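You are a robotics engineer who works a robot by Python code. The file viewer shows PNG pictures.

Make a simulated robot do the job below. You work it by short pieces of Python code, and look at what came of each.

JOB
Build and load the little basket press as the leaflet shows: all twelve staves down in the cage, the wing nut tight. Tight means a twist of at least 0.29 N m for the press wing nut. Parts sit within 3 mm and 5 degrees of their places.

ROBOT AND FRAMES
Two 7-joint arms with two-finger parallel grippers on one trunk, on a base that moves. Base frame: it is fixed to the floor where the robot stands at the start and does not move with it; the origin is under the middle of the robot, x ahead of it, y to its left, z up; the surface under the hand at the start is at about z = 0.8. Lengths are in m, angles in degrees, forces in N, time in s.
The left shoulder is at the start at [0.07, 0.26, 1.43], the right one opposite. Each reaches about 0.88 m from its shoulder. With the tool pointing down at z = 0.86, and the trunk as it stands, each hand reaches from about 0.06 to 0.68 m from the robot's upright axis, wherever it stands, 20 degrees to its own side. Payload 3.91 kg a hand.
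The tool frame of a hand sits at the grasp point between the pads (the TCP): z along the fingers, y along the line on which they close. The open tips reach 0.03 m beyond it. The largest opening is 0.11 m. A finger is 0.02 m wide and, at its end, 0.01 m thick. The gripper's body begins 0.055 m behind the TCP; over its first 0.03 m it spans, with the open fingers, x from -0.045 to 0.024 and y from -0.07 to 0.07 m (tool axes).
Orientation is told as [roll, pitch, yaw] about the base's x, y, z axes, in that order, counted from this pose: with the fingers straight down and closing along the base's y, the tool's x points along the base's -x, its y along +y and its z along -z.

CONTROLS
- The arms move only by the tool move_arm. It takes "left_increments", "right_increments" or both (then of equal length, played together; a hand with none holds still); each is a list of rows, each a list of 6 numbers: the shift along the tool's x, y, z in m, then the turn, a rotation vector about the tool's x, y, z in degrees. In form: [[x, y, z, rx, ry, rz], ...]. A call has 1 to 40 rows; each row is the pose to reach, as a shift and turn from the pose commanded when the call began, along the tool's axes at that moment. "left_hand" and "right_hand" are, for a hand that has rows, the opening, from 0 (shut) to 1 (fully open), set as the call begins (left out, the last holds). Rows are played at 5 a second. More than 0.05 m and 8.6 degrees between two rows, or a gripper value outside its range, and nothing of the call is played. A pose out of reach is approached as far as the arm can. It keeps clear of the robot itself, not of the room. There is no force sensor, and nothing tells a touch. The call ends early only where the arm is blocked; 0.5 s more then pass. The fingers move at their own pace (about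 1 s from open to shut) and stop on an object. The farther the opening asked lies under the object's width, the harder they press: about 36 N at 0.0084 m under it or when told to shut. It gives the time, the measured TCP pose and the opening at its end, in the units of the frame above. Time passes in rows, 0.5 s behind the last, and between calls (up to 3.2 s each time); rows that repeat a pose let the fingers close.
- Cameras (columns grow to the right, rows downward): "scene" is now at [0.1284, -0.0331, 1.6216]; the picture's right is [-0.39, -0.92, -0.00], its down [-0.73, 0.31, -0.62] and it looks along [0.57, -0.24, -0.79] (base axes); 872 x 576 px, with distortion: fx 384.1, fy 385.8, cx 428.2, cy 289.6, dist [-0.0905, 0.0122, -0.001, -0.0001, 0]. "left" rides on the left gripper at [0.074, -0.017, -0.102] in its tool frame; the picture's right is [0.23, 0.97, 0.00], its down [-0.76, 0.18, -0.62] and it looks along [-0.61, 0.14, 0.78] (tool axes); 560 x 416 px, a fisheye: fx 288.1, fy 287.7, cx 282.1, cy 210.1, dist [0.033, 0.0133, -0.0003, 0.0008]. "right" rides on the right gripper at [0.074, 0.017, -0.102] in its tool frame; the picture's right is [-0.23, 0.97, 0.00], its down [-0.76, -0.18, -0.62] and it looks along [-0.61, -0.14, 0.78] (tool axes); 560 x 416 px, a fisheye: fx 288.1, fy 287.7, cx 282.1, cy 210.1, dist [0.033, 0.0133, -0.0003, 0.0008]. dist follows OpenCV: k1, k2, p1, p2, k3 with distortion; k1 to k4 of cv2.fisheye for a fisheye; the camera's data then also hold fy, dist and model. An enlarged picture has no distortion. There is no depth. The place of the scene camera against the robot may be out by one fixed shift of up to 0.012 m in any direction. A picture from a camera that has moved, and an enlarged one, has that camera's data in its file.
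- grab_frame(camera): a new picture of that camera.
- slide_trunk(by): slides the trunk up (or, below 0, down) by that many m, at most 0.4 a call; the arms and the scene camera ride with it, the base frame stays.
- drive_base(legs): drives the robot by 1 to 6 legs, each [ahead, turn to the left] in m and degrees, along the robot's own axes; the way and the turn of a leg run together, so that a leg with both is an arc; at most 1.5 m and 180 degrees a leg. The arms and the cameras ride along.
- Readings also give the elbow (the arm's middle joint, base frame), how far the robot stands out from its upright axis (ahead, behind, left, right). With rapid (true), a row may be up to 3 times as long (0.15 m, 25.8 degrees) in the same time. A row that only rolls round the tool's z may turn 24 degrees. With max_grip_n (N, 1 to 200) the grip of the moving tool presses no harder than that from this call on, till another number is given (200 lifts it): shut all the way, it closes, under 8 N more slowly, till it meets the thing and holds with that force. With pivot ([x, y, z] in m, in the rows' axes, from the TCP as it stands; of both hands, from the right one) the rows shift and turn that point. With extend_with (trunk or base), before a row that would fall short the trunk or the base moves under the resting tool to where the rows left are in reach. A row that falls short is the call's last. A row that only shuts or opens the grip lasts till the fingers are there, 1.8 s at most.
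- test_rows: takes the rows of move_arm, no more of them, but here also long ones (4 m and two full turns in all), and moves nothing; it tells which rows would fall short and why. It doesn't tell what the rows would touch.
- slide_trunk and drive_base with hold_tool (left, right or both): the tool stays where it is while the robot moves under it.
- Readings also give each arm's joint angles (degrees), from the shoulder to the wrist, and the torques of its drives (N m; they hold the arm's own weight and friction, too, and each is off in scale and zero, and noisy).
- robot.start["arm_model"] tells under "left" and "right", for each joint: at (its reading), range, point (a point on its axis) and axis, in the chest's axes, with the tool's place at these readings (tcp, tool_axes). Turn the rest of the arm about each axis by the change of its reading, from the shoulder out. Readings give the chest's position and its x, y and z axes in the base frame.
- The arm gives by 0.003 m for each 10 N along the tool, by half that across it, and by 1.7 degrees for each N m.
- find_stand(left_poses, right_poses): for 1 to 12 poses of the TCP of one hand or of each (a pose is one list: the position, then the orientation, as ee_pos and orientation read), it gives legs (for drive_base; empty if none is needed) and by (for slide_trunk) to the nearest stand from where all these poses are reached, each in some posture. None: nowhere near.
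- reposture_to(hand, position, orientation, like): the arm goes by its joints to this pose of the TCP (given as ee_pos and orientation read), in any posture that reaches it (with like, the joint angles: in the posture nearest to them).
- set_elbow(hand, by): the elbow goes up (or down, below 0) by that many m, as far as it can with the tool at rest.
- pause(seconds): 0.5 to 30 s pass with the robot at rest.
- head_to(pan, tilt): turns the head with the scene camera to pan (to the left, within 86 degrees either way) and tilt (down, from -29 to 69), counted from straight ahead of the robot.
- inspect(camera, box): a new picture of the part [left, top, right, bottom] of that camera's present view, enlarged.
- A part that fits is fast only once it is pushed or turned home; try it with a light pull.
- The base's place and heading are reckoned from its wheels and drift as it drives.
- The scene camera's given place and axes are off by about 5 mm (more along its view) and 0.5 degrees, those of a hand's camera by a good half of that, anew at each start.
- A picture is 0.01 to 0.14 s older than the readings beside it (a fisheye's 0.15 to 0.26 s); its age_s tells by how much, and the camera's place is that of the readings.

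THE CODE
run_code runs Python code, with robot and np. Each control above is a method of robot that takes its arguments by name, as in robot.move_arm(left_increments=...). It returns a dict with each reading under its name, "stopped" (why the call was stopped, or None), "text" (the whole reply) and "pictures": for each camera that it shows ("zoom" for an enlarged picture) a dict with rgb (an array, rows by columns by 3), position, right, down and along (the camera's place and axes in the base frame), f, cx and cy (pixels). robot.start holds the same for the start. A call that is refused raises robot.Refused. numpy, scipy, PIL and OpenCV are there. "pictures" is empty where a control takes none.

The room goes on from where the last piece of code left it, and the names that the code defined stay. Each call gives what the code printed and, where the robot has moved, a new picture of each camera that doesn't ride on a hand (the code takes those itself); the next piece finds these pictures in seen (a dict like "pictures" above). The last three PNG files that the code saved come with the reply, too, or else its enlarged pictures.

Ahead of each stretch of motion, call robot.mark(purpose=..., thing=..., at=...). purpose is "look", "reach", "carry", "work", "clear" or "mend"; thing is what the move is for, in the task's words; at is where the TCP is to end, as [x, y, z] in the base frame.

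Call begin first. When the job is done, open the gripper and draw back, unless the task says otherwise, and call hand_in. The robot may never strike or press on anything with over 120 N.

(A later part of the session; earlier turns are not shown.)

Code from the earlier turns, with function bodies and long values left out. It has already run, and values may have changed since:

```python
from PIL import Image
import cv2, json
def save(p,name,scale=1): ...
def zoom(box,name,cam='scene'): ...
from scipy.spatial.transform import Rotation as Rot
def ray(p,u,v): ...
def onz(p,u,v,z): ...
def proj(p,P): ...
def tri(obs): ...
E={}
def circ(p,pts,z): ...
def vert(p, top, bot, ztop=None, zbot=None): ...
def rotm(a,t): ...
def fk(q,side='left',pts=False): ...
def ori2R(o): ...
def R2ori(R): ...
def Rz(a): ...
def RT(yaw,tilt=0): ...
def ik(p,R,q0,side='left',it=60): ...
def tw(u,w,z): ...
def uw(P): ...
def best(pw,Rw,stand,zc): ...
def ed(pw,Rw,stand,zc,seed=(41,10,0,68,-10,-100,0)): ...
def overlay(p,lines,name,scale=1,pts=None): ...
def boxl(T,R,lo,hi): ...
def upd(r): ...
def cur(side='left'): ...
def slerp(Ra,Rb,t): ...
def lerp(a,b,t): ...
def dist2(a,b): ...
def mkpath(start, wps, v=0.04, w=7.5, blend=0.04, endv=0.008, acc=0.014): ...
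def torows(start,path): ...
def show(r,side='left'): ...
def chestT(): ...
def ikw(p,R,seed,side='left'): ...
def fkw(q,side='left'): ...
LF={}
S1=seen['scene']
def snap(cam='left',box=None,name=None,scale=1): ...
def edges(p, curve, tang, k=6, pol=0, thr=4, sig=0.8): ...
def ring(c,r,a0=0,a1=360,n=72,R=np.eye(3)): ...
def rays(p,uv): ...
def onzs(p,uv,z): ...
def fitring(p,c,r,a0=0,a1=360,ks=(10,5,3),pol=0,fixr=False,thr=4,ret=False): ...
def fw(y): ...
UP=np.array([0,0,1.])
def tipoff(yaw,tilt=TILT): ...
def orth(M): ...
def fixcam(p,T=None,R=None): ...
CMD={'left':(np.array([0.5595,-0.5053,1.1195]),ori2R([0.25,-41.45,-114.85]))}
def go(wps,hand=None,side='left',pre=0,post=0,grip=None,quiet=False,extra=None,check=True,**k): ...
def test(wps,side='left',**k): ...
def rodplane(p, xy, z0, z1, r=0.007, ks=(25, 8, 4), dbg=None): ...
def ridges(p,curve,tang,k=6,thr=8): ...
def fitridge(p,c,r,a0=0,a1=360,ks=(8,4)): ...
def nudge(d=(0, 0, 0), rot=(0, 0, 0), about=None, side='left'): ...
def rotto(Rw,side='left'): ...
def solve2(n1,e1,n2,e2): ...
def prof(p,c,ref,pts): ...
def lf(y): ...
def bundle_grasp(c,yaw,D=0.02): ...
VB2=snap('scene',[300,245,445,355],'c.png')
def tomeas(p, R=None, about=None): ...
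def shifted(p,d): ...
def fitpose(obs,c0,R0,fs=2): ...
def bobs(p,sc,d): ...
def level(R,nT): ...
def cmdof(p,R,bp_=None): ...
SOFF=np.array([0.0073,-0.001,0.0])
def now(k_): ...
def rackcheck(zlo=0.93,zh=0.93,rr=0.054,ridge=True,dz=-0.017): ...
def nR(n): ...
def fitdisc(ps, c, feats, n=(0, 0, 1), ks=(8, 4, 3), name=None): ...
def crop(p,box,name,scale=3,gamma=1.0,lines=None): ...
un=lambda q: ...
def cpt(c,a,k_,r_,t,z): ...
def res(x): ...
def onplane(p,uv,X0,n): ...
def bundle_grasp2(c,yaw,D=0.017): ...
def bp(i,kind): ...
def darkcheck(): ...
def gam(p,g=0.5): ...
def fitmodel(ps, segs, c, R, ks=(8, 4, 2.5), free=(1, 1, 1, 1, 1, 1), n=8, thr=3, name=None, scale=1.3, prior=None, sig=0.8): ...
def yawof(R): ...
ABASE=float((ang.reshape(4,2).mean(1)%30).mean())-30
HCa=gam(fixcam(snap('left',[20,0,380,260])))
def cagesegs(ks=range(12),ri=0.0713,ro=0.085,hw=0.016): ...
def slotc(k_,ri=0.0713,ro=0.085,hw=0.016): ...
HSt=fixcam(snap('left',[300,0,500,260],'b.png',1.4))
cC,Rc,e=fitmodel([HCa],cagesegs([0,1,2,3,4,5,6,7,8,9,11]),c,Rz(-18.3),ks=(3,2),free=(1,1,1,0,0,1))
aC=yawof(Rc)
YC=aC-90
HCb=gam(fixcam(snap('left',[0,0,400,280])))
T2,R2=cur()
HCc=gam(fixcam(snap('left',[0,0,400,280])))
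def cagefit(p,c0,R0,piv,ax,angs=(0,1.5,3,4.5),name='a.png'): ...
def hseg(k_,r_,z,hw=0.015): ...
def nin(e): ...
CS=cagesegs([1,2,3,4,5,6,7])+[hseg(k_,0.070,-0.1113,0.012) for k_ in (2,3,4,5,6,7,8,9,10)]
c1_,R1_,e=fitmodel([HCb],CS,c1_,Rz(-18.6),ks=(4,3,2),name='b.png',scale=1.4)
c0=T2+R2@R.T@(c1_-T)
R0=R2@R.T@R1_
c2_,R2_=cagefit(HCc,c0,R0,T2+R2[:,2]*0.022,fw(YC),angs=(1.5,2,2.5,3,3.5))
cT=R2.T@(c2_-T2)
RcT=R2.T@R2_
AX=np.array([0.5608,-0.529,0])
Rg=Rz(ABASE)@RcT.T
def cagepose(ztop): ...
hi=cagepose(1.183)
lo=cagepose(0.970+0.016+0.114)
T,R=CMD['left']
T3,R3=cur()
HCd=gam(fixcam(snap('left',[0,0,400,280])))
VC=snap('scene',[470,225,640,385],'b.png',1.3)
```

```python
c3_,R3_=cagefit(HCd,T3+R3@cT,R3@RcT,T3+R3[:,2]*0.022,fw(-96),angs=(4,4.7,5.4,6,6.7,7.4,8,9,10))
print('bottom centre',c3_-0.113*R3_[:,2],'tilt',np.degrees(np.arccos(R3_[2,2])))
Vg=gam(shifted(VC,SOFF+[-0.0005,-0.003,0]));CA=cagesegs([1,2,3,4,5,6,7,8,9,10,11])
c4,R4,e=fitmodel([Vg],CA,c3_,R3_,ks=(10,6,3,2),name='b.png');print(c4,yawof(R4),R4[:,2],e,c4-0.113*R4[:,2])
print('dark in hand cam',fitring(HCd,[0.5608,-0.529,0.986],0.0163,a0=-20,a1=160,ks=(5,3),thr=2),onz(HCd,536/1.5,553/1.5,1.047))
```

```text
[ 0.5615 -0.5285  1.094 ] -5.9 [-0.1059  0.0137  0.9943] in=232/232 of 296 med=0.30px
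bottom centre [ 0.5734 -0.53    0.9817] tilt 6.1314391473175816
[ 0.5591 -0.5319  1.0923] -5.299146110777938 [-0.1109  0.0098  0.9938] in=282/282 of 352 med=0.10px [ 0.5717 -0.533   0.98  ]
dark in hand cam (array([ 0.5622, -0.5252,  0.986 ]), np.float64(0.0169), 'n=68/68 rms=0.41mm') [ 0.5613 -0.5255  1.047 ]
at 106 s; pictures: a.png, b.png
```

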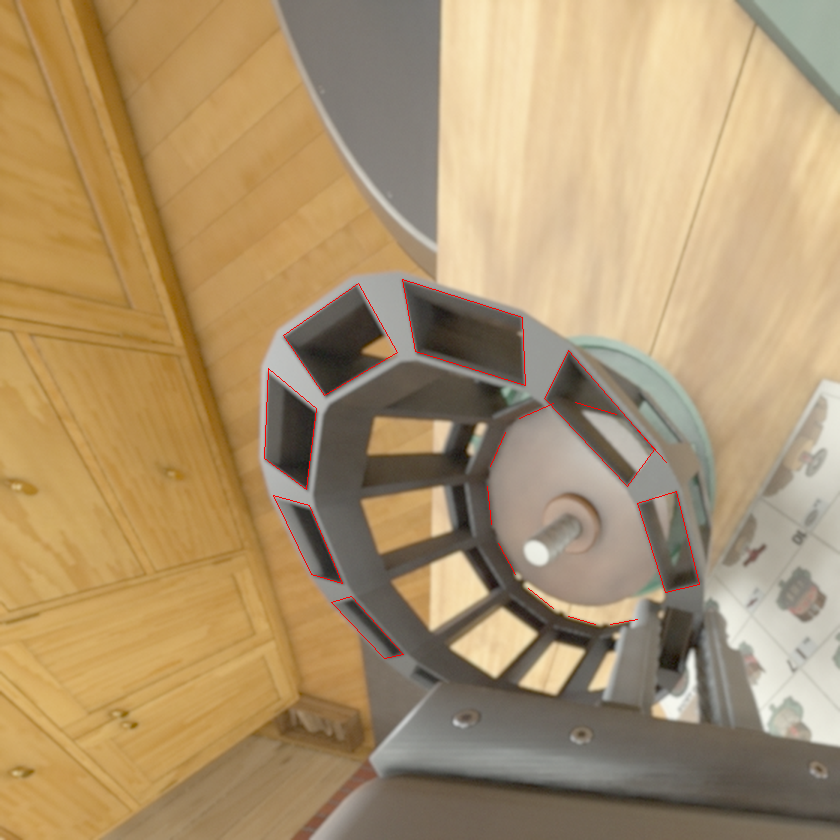

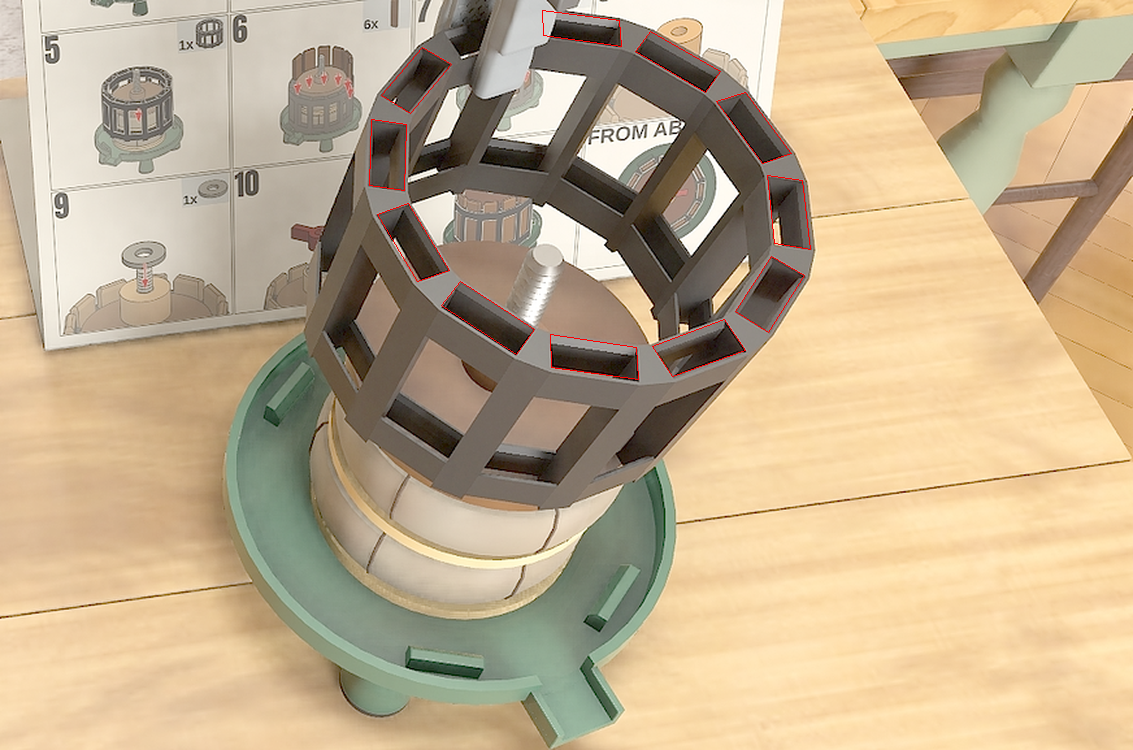

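```python
cT=R3.T@(c3_-T3);RcT=R3.T@R3_
nn=(R3_[:,2]+R4[:,2])/2;ax=np.cross(nn,UP);rot=np.degrees(ax)*1.03+np.array([0,0,-0.6]);print(rot)
go([nudge([0.001,0.0037,-0.001],rot,cT)],v=0.012,w=2.0)
def cagecheck():
    T3,R3=cur();Hd=gam(fixcam(snap('left',[0,0,400,280])))
    c,Rr=cagefit(Hd,T3+R3@cT,R3@RcT,T3+R3[:,2]*0.022,fw(-96),angs=(-0.7,0,0.7,1.4,2.1))
    Vv=snap('scene',[470,225,640,385]);Vg=gam(shifted(Vv,SOFF+[-0.0005,-0.003,0]))
    c4,R4,e=fitmodel([Vg],CA,c+[-0.002,-0.003,-0.001],Rr,ks=(10,6,3,2),name='b.png');print('scene',c4,yawof(R4),R4[:,2],e)
    print('bottom hand',c-0.113*Rr[:,2],'scene',c4-0.113*R4[:,2])
    print('dark hand',fitring(Hd,[0.562,-0.5255,0.970],0.0675,a0=180,a1=290,ks=(5,3),thr=2,fixr=True))
    return Hd,c,Rr,c4,R4
Hd,c3_,R3_,c4,R4=cagecheck()
```

```text
[ 0.6955  6.3981 -0.6   ]
t 107.2 stopped None pos [0.6431, -0.5349, 1.1063] ori [-7.6, 0.5, -95.8] w 0.0194 q [95.1, 17.0, -120.1, 61.1, -64.6, 25.0, 108.6] tq [27.91, -0.61, 7.46, -3.83, 0.47, 0.69, 0.34] elb [0.6803, -0.3076, 1.4461] chest z 1.4294
   meas-cmd mm [0.7 0.4 3.2] deg [0.26 0.07 0.02]
[ 0.5614 -0.5255  1.088 ] -6.26 [-0.0215  0.0059  0.9998] in=234/234 of 296 med=0.30px
scene [ 0.5602 -0.5285  1.0886] -5.822779633982698 [-0.0379  0.0024  0.9993] in=284/284 of 352 med=0.11px
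bottom hand [ 0.5638 -0.5261  0.9751] scene [ 0.5645 -0.5287  0.9757]
dark hand (array([ 0.5554, -0.5255,  0.97  ]), 0.0675, 'n=44/57 rms=0.75mm')
at 107 s; pictures: scene, a.png, b.png
```

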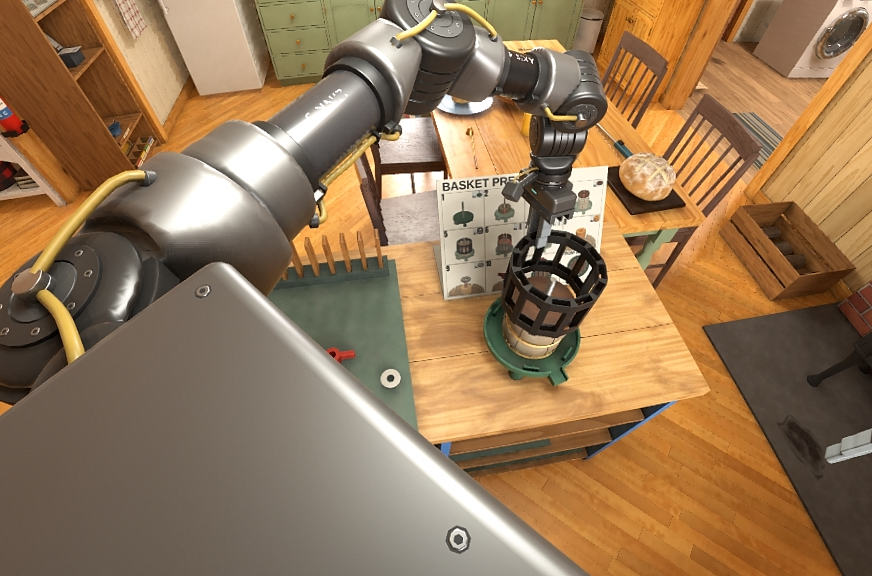

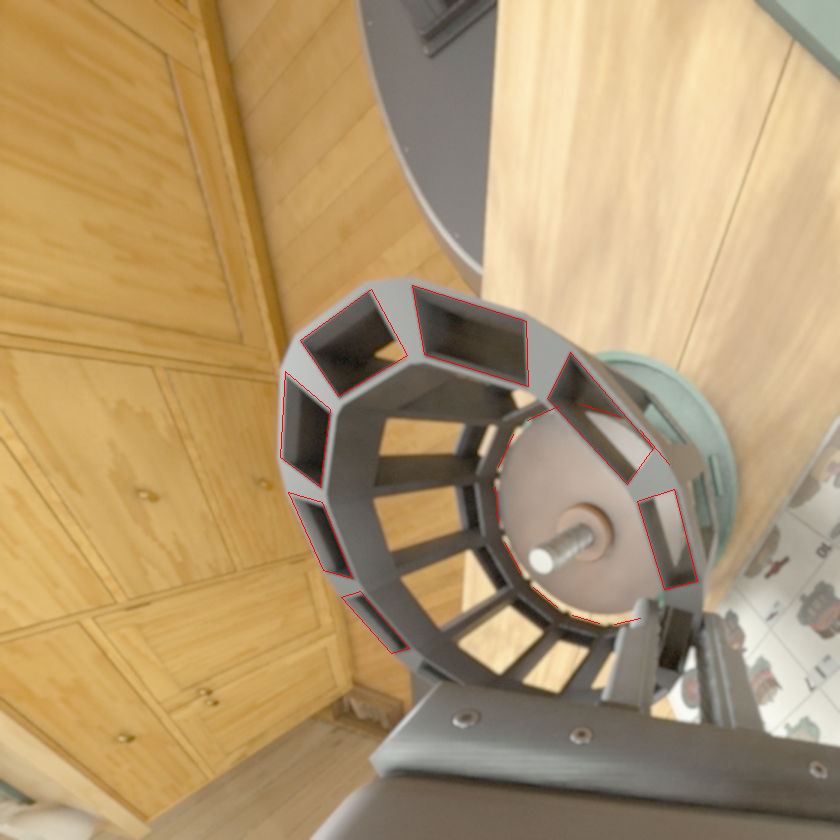

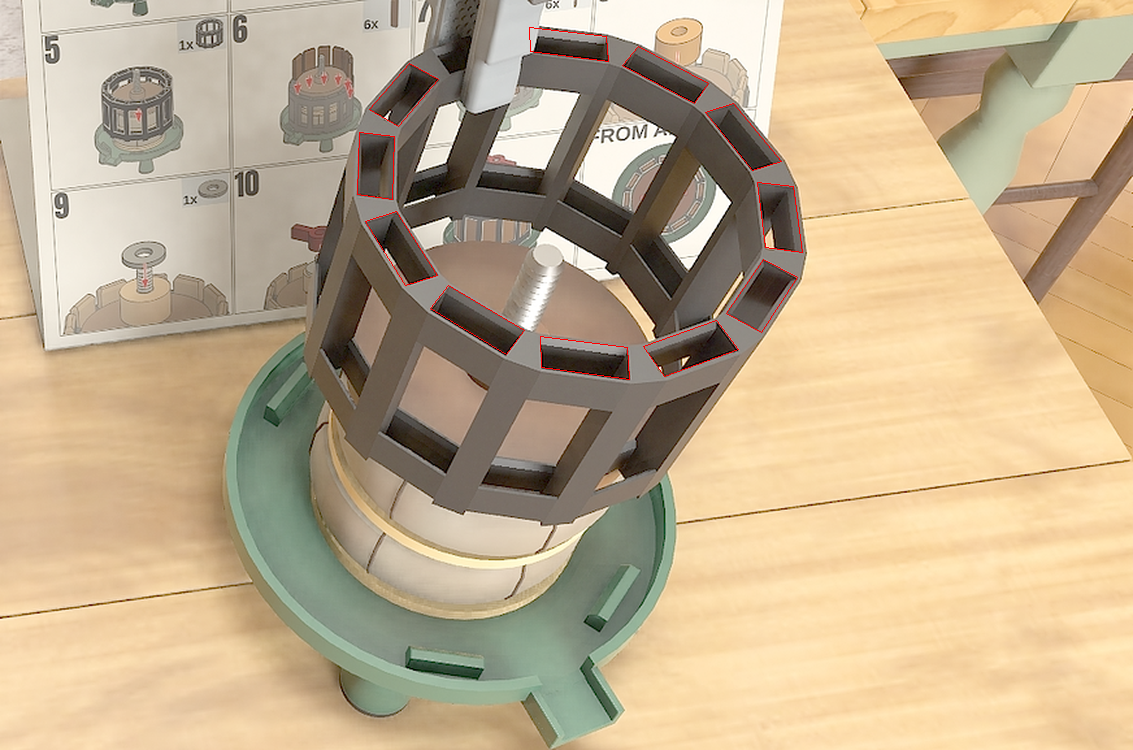

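```python
T3,R3=cur();cT=R3.T@(c3_-T3);RcT=R3.T@R3_
a=nudge([0.0003,0,0.0],[0.2,2.2,-0.1],cT);b=nudge([0.0003,0,-0.02],[0.2,2.5,-0.1],cT);c_=nudge([0.0003,0,-0.1015],[0.2,2.8,-0.1],cT)
go([(a[0],a[1],0.012,0.001),(b[0],b[1],0.012,0.005),(c_[0],c_[1],0.022)],w=4,endv=0.005,blend=0.003)
T3,R3=cur();Hd=gam(fixcam(snap('left',[0,0,400,280])));save(Hd,'a.png',1.4)
Vv=snap('scene',[470,245,620,390]);Vg=gam(shifted(Vv,SOFF+[-0.0005,-0.003,0]))
c4,R4,e=fitmodel([Vg],CA,[0.561,-0.529,0.984],Rz(-6),ks=(14,10,6,3,2),name='b.png');print('scene',c4,yawof(R4),R4[:,2],e)
```

```text
t 109.2 stopped None pos [0.6437, -0.5341, 1.0005] ori [-10.8, 0.4, -96.2] w 0.0198 q [82.7, 12.6, -122.6, 45.7, -57.4, 28.2, 101.6] tq [29.14, 1.23, 5.29, -4.97, 0.07, 0.18, 0.41] elb [0.655, -0.318, 1.3646] chest z 1.4305
   meas-cmd mm [0.2 1.4 3. ] deg [ 0.29  0.46 -0.27]
scene [ 0.5593 -0.5267  0.9825] -6.418654083013151 [-0.0352  0.0046  0.9994] in=297/297 of 352 med=0.13px
at 109 s; pictures: scene, a.png, b.png
```

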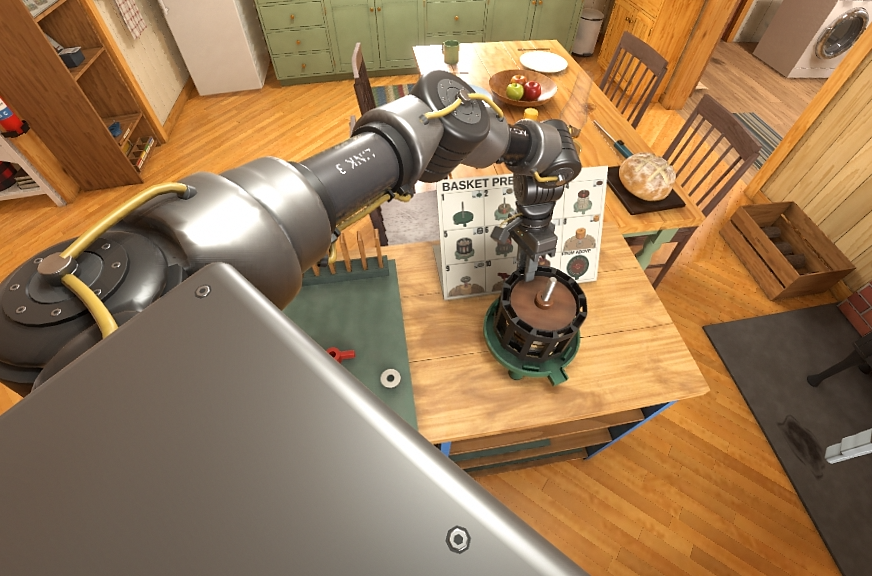

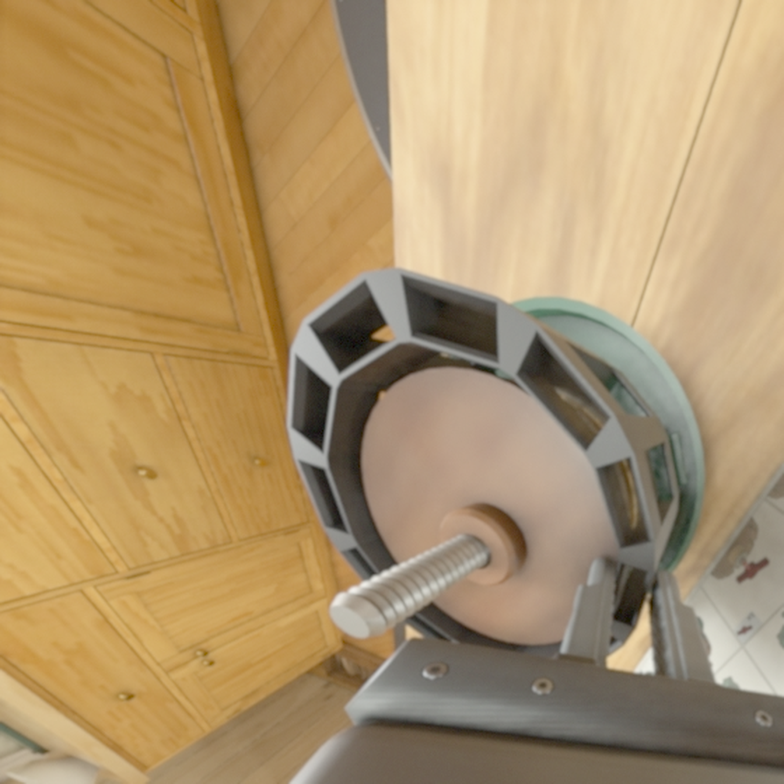

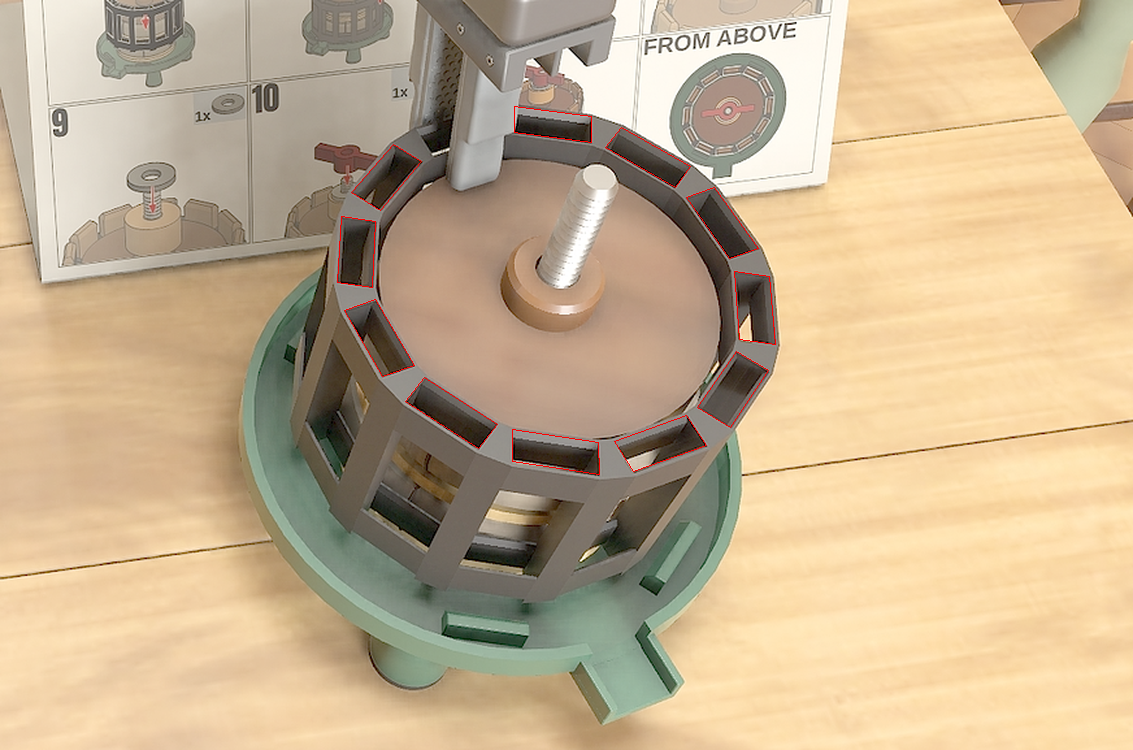

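```python
robot.mark(purpose='clear',thing='cage',at=list(CMD['left'][0]+0.04*UP))
go([nudge([0.0005,0,-0.0015])],hand=0.032/0.11,post=3)
T,R=CMD['left'];go([(T+0.045*UP,slerp(R,RT(-96,0),0.6))],v=0.02)
Vv=snap('scene',[470,255,610,390]);Vg=gam(shifted(Vv,SOFF+[-0.0005,-0.003,0]));CA=cagesegs()
c4,R4,e=fitmodel([Vg],CA,[0.561,-0.529,0.964],Rz(-6),ks=(14,10,6,3,2),name='b.png');print('scene',c4,yawof(R4),R4[:,2],e)
Hd=gam(fixcam(snap('left',[0,0,400,280])))
c5,R5,e=fitmodel([Hd],cagesegs([0,1,2,3,4,5,6,7,8]),c4+[0.001,0.002,0],R4,ks=(10,6,3,2),name='a.png');print('hand',c5,yawof(R5),R5[:,2],e)
```

```text
t 111.0 stopped None pos [0.6436, -0.5349, 1.0006] ori [-10.8, 0.4, -96.3] w 0.0319 q [82.4, 12.2, -123.1, 44.4, -57.4, 29.0, 101.1] tq [23.19, 0.37, 2.76, -3.73, 0.05, -0.19, 0.26] elb [0.6498, -0.3187, 1.3649] chest z 1.4303
   meas-cmd mm [-0.4  0.6  4.6] deg [ 0.29  0.46 -0.37]
t 112.1 stopped None pos [0.6445, -0.5355, 1.0449] ori [-4.3, 0.3, -96.1] w 0.0319 q [89.8, 14.7, -123.0, 57.7, -59.9, 21.0, 108.8] tq [23.74, 0.18, 4.11, -3.4, -0.13, -0.13, 0.32] elb [0.6677, -0.3179, 1.4058] chest z 1.425
   meas-cmd mm [0.5 0.  3.9] deg [ 0.26  0.15 -0.13]
scene [ 0.5583 -0.5264  0.9638] -6.118546278116899 [-0.0042  0.0034  1.    ] in=293/294 of 384 med=0.18px
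hand [ 0.5607 -0.5246  0.9607] -6.314248115067893 [ 0.0039 -0.0036  1.    ] in=202/202 of 288 med=0.27px
at 112 s; pictures: scene, b.png, a.png
```

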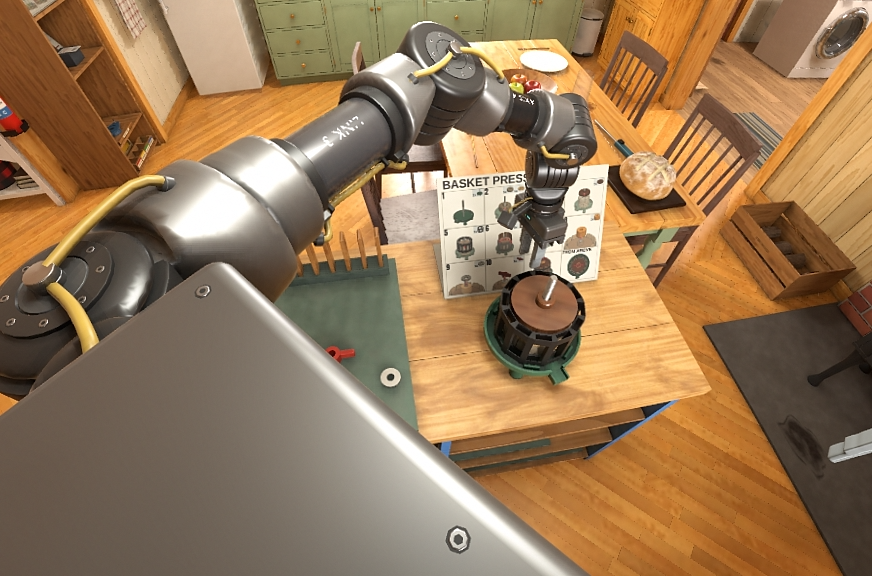

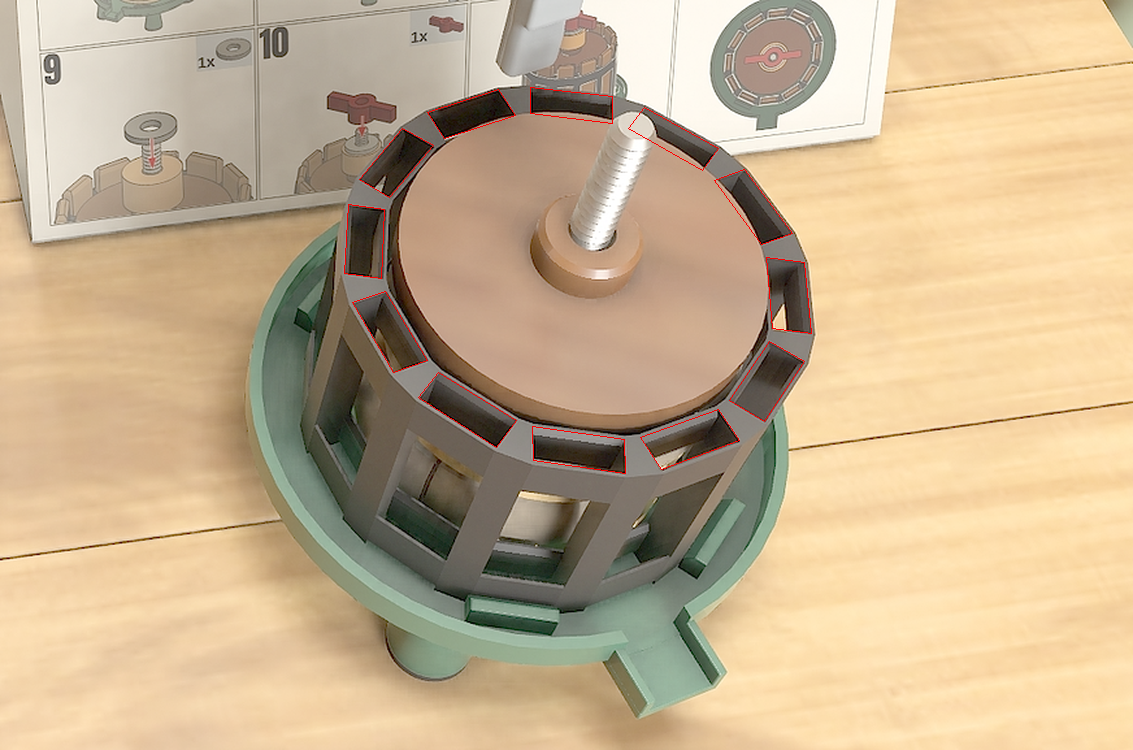

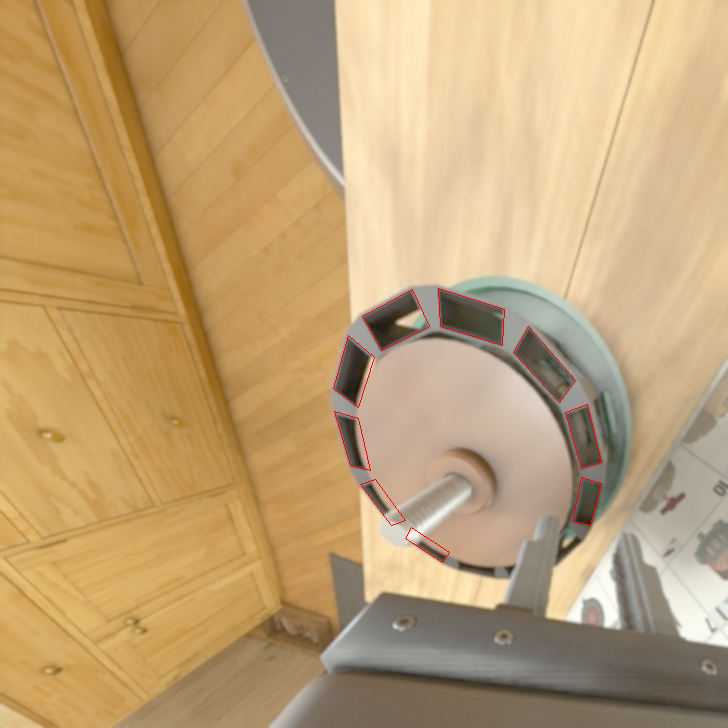

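```python
CAGE_S=(c4.copy(),R4.copy());CAGE_H=(c5.copy(),R5.copy())
crop(E['stv'],(380,20,720,290),'a.png',3.4)
crop(E['stvL'],(100,80,440,350),'b.png',3.4)
crop(HSt,(110,130,380,400),'c.png',3.6,0.7)
```

```text
at 112 s; pictures: a.png, b.png, c.png
```

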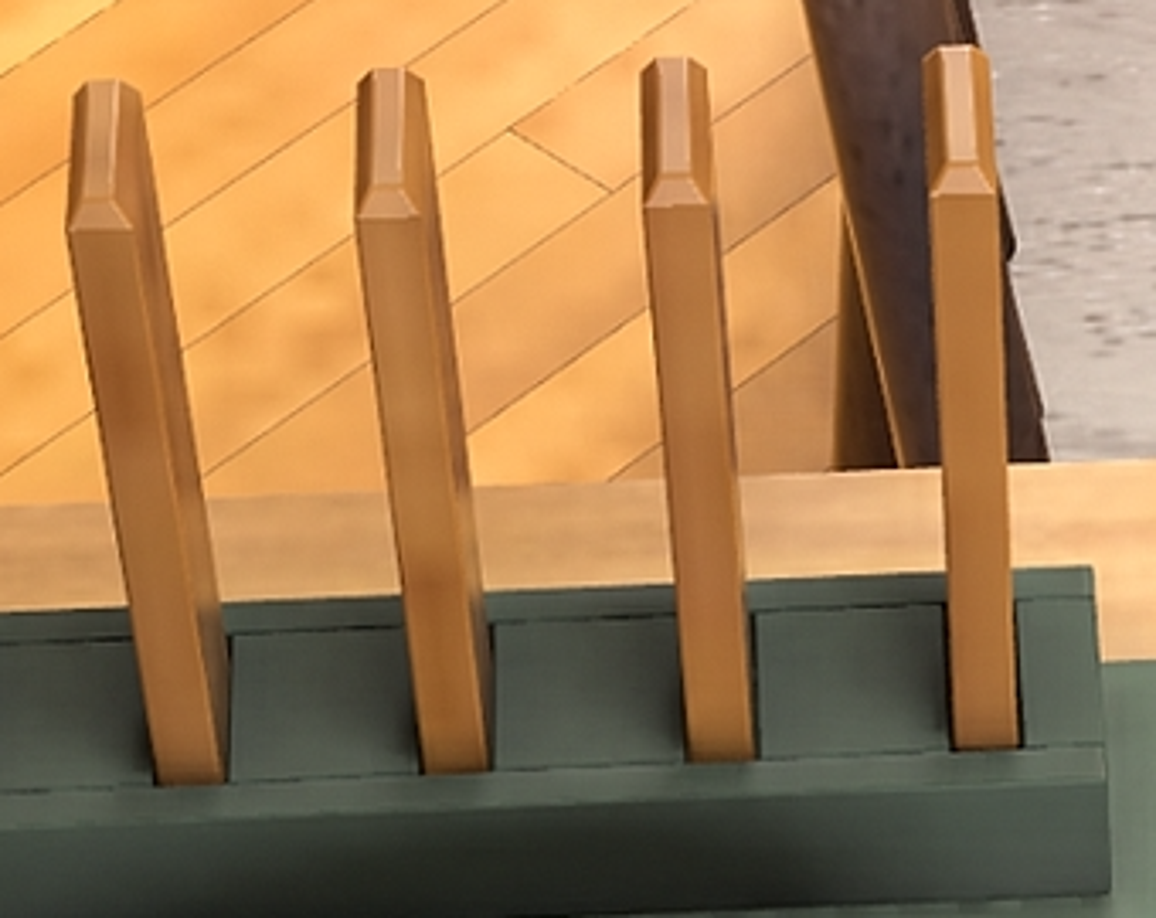

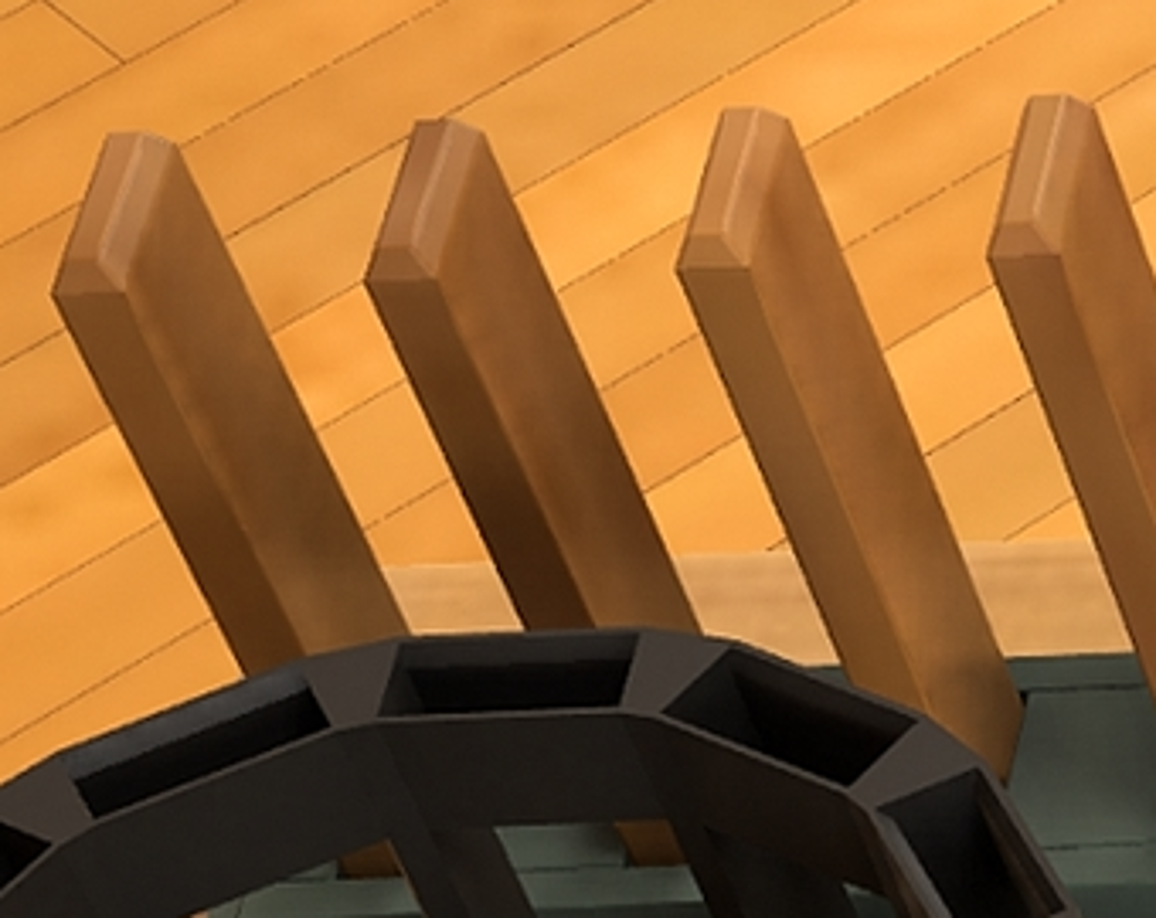

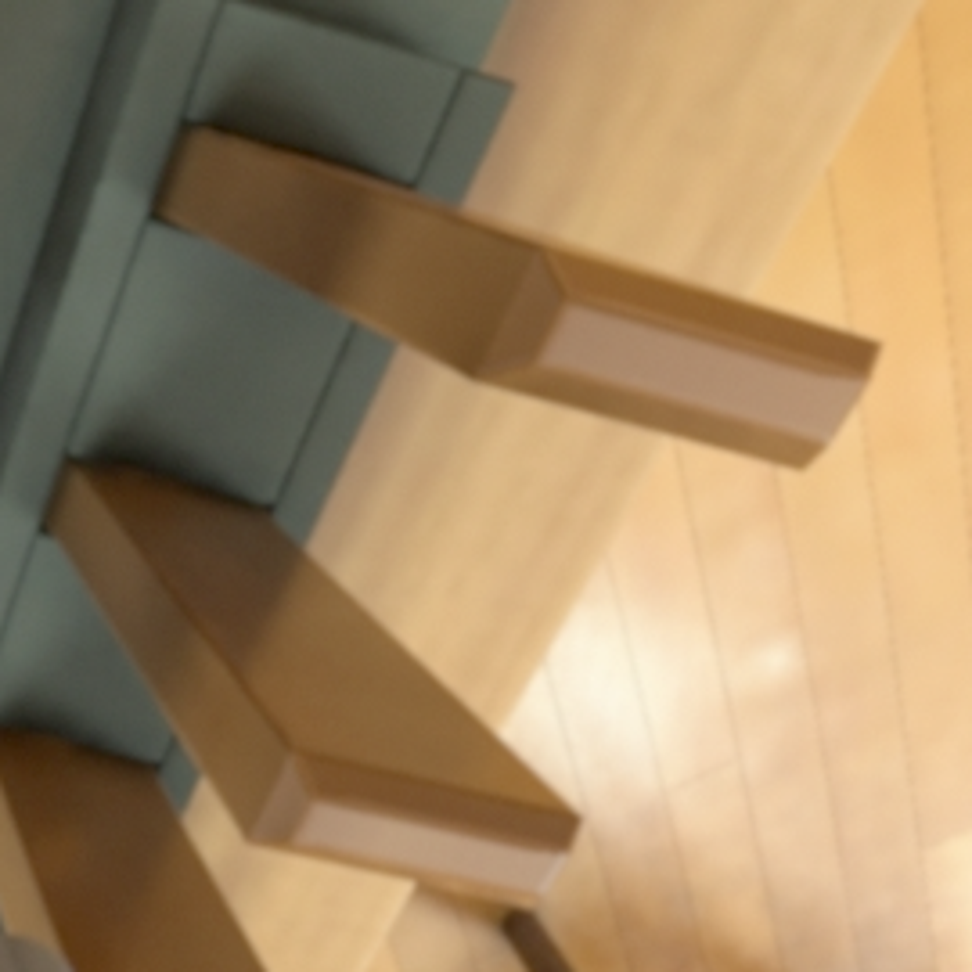

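```python
def uc(q,box,sc): return (np.array(q,float)+0.5)/sc-0.5+np.array(box[:2])
P=E['stv'];u=lambda q:uc(q,(380,20),3.4)
b,t=vert(P,u((1104,786)),u((1110,892)),zbot=0.810);print('holder',b,t);zh=t[2]
for top,bot in [((964,194),(986,748)),((678,206),(721,761)),((386,217),(455,773)),((101,230),(190,785))]:
    b,t=vert(P,u(top),u(bot),zbot=zh);print(b,t)
zs=t[2]
print('thick',np.linalg.norm(onz(P,*u((932,194)),zs)-onz(P,*u((996,194)),zs)),'width',np.linalg.norm(onz(P,*u((932,194)),zs)-onz(P,*u((925,60)),zs)))
for dz in (0.002,0.003,0.004): print(dz,[onz(P,*u(q),zs+dz) for q in ((946,161),(976,161),(942,46),(973,46))])
print([onz(P,*u(q),zs) for q in ((932,194),(996,194),(925,60),(988,57))])
P=E['stvL'];u=lambda q:uc(q,(100,80),3.4)
print([onz(P,*u(q),zs) for q in ((55,295),(126,293),(178,147),(368,281),(438,279),(486,134))])
u=lambda q:uc(q,(110,130),3.6)
for z in (0.953,0.956,0.959):
    X=np.array([onz(HSt,*u(q),z) for q in ((542,250),(476,377),(805,468),(879,345),(292,748),(248,842),(581,819))]);print(z,X[:4].mean(0),(X[5]+X[6])/2,np.linalg.norm(X[0]-X[1]),np.linalg.norm(X[1]-X[2]),np.linalg.norm(X[0]-X[4]),np.degrees(np.arctan2(*(X[3]-X[0])[1::-1])))
Hm=cv2.getPerspectiveTransform(np.float32([[327,84],[587,54],[582,276],[327,307]]),np.float32([[0,0],[900,0],[900,900],[0,900]]))
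Image.fromarray(cv2.warpPerspective(np.asarray(LF[1]['rgb']),Hm,(1800,900),flags=cv2.INTER_CUBIC)).save('a.png')
```

```text
holder [ 0.8919 -0.3319  0.81  ] [ 0.8922 -0.3314  0.8335]
[ 0.9075 -0.3173  0.8335] [ 0.9075 -0.3172  0.9447]
[ 0.9211 -0.2773  0.8335] [ 0.921  -0.2774  0.9449]
[ 0.9349 -0.2374  0.8335] [ 0.935  -0.2371  0.9452]
[ 0.9486 -0.1978  0.8335] [ 0.9486 -0.1978  0.945 ]
thick 0.009404384631660191 width 0.030966504420287814
0.002 [array([ 0.9129, -0.3165,  0.947 ]), array([ 0.9112, -0.3206,  0.947 ]), array([ 0.9379, -0.3257,  0.947 ]), array([ 0.9361, -0.3299,  0.947 ])]
0.003 [array([ 0.9118, -0.3161,  0.948 ]), array([ 0.91  , -0.3202,  0.948 ]), array([ 0.9367, -0.3252,  0.948 ]), array([ 0.935 , -0.3295,  0.948 ])]
0.004 [array([ 0.9106, -0.3157,  0.949 ]), array([ 0.9089, -0.3197,  0.949 ]), array([ 0.9355, -0.3248,  0.949 ]), array([ 0.9338, -0.3291,  0.949 ])]
[array([ 0.909 , -0.3127,  0.945 ]), array([ 0.9054, -0.3214,  0.945 ]), array([ 0.9383, -0.323 ,  0.945 ]), array([ 0.9353, -0.3319,  0.945 ])]
[array([1.0611, 0.1242, 0.945 ]), array([1.0577, 0.1152, 0.945 ]), array([1.0868, 0.1051, 0.945 ]), array([1.0475, 0.0845, 0.945 ]), array([1.0442, 0.0756, 0.945 ]), array([1.0731, 0.0652, 0.945 ])]
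0.953 [1.0618 0.1387 0.953 ] [1.049  0.1014 0.953 ] 0.00865889786050551 0.02897013085073819 0.03898558859114526 -18.25979712452833
0.956 [1.0602 0.1393 0.956 ] [1.0476 0.1029 0.956 ] 0.008465744803770268 0.028323897413413315 0.03811594146903889 -18.259797124528195
0.959 [1.0586 0.14   0.959 ] [1.0463 0.1044 0.959 ] 0.008272591747035079 0.027677663976088437 0.03724629434693262 -18.259797124528312
at 112 s; pictures: a.png
```

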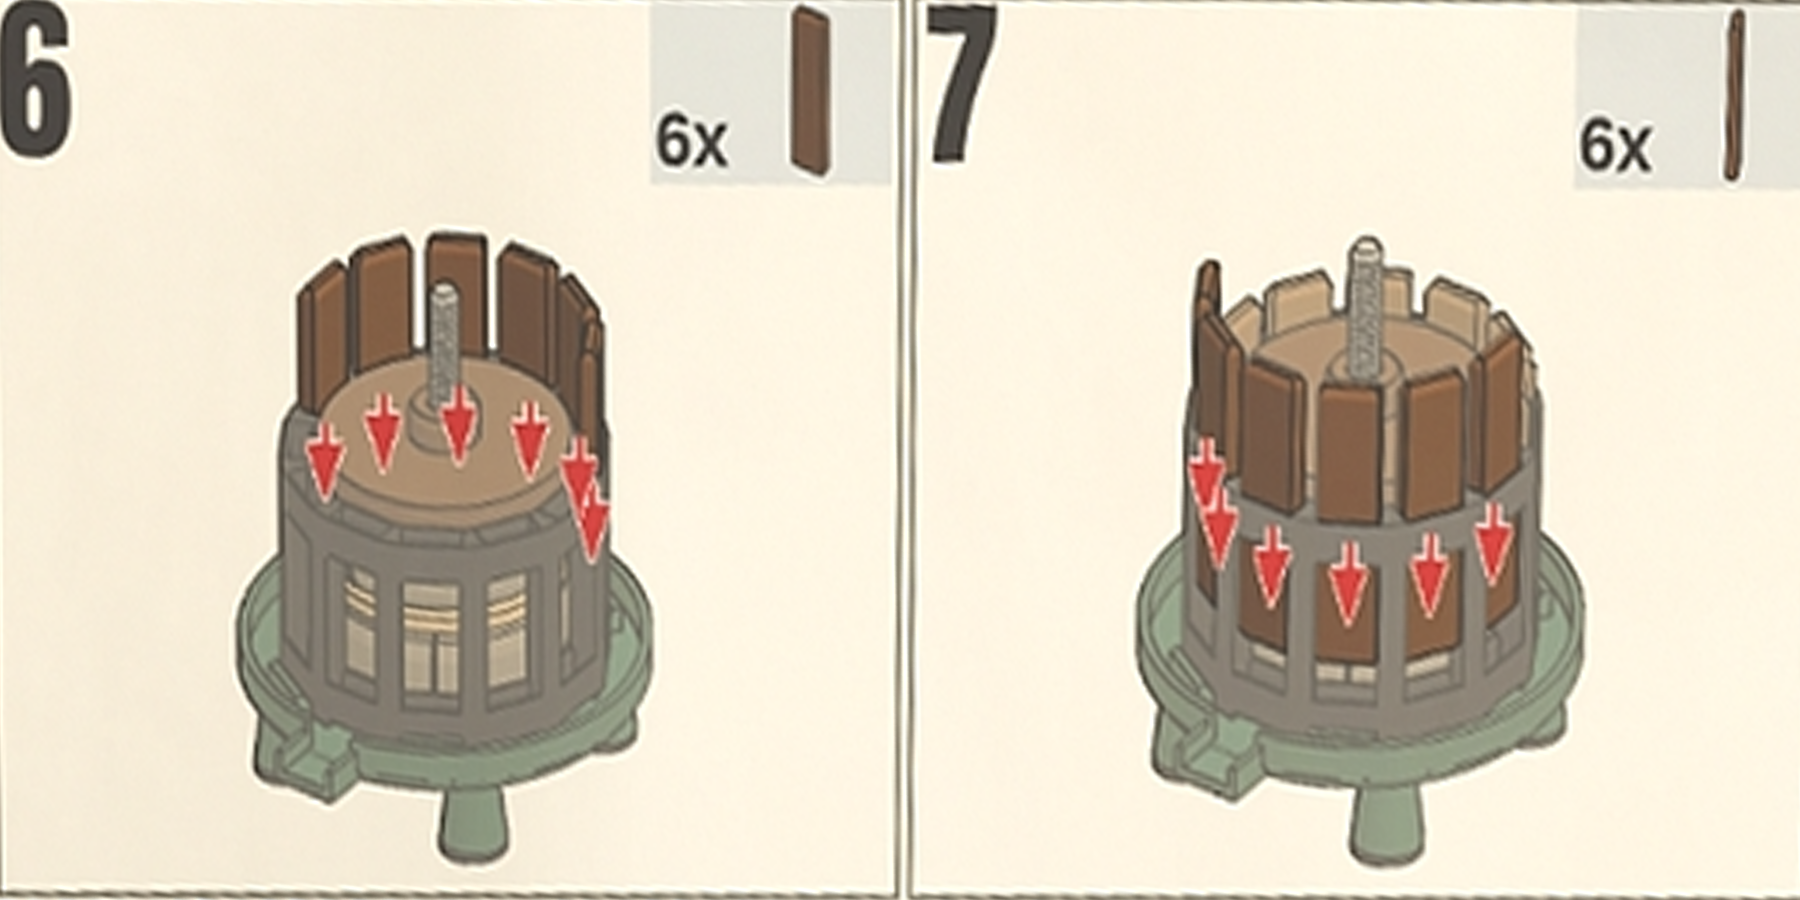

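```python
p=shifted(VB2,[0.0045,-0.002,0])
for q in [(487,118),(403,128),(319,138)]: print(onz(p,*q,0.8325)+0.0154*fw(-18.4))
AS=-18.4;S_0=np.array([0.9233,-0.306,0.947]);YS=AS-180;DEP=0.0135
def stave(i): return S_0+0.042*i*lf(AS)
print(stave(11))
def slotyaw(k): return {-2:-156,-1:-126,0:-96,1:-246,2:-216,3:-186,4:-156,5:-126,6:-96,7:-246,8:-216,9:-186}[k]-0.2
AX=np.array([0.5607,-0.527,0])
def slotp(k,z): return AX+0.0782*fw(-6.2+30*k)+UP*z
seq=[(np.array([0.75,-0.38,1.08]),RT(-150,0))]
for i,k in ((0,-2),(11,9)):
    g=stave(i)+UP*(0.03-DEP);seq+=[(g+0.04*UP,RT(YS,0)),(g,RT(YS,0)),(g+0.06*UP,RT(YS,0)),(slotp(k,1.135),RT(slotyaw(k),0)),(slotp(k,1.0),RT(slotyaw(k),0)),(slotp(k,1.06),RT(slotyaw(k),0))]
    test(seq,blend=0.005)
for zc in (1.43,1.39,1.36):
    out=[]
    for nm,p_,y in [('s0',stave(0)+0.0165*UP,YS),('s11',stave(11)+0.0165*UP,YS),('s11up',stave(11)+0.07*UP,YS)]+[(str(k),slotp(k,z),slotyaw(k)) for k in (-2,-1,4,6,9) for z in (1.0,1.135)]:
        c,Rc=chestT();q,e,m=ik(Rc.T@(p_-[c[0],c[1],zc]),Rc.T@RT(y,0),[90,30,-115,60,-62,22,0],it=40);out.append(f"{nm}:{'X' if e>0.002 else '%d/%d/%d'%(m,q[3],q[4])}")
    print(zc,*out)
```

```text
[ 0.9223 -0.3069  0.8325]
[ 0.9356 -0.2667  0.8325]
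[ 0.9488 -0.2267  0.8325]
[1.0691 0.1324 0.947 ]
34 every row is in reach
40 every row is in reach
1.43 s0:24/49/-59 s11:19/21/-21 s11up:26/28/-44 -2:5/22/-53 -2:11/40/-72 -1:16/25/-67 -1:12/51/-71 4:17/86/-66 4:16/100/-67 6:13/67/-70 6:13/82/-70 9:6/23/-54 9:12/42/-71
1.39 s0:20/56/-63 s11:25/27/-39 s11up:25/27/-58 -2:17/25/-64 -2:11/44/-72 -1:13/36/-70 -1:11/54/-72 4:17/91/-66 4:16/102/-67 6:13/73/-70 6:13/84/-70 9:14/26/-65 9:12/45/-71
1.36 s0:18/60/-65 s11:26/28/-50 s11up:16/24/-67 -2:14/30/-69 -2:11/45/-72 -1:12/42/-71 -1:11/55/-72 4:16/95/-67 4:16/102/-67 6:13/77/-70 6:13/85/-70 9:14/31/-69 9:12/47/-71
at 112 s; pictures: scene
```

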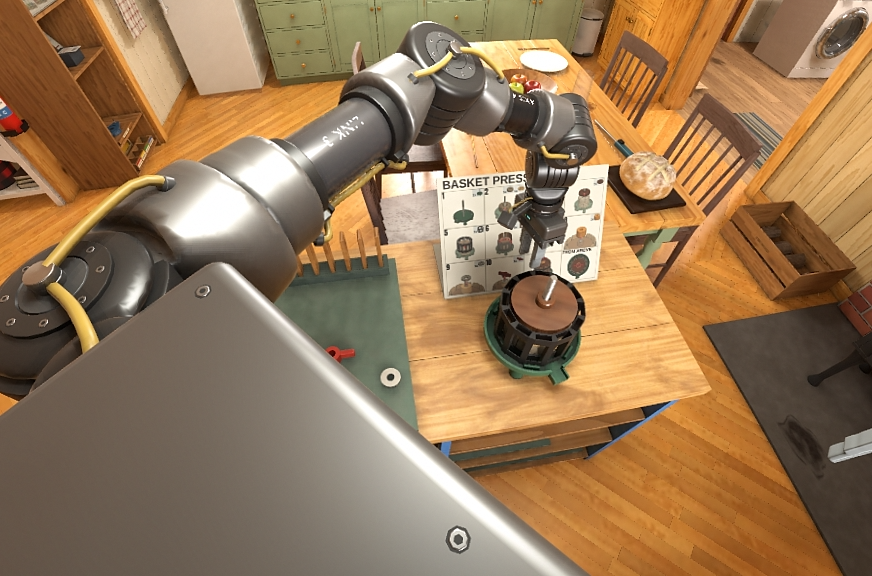

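```python
print('leaflet',uw(onz(S1,444,298,0.803)),uw(onz(S1,437,180,1.058)))
S_0=np.array([0.9223,-0.3069,0.947]);g=stave(0)+UP*(0.03-DEP)
robot.mark(purpose='reach',thing='stave 1',at=list(g))
T,R=CMD['left']
go([(T+[0.01,0.05,0.045],RT(-106,0)),(tw(0.86,-0.05,1.08),RT(-170,0)),cmdof(g+UP*0.075,RT(YS,0),np.array([0.001,0,0.003]))],hand=0.26,blend=0.06)
r=upd(robot.slide_trunk(by=-0.04));CMD['left']=(CMD['left'][0]-0.04*UP,CMD['left'][1]);show(r)
print(cur()[0]-CMD['left'][0])
HS=fixcam(snap('left',[170,30,400,260],'a.png',1.5));snap('left',name='c.png',scale=1.3);VSt=snap('scene',[300,190,430,290],'b.png')
```

```text
leaflet [ 0.8637 -0.1347  0.803 ] [ 1.0157 -0.1342  1.058 ]
t 116.0 stopped None pos [0.9222, -0.307, 1.0375] ori [0.3, 0.0, 161.8] w 0.0288 q [88.6, 52.8, -122.0, 63.2, -59.2, 13.6, -26.6] tq [17.86, 0.61, 4.82, -2.85, -0.04, -0.45, 0.39] elb [0.8183, -0.1171, 1.4086] chest z 1.4321
   meas-cmd mm [ 0.9 -0.1  2. ] deg [-0.19  0.29 -0.15]
t 117.2 stopped None pos [0.9226, -0.3059, 0.9984] ori [0.2, 0.0, 161.8] w 0.0288 q [89.0, 52.7, -122.8, 63.3, -58.9, 13.9, -26.3] tq [16.42, -0.37, 4.81, -3.57, 0.1, -0.29, 0.32] elb [0.8161, -0.1217, 1.373] chest z 1.3951
[0.0013 0.001  0.0029]
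at 117 s; pictures: scene, a.png, c.png, b.png
```

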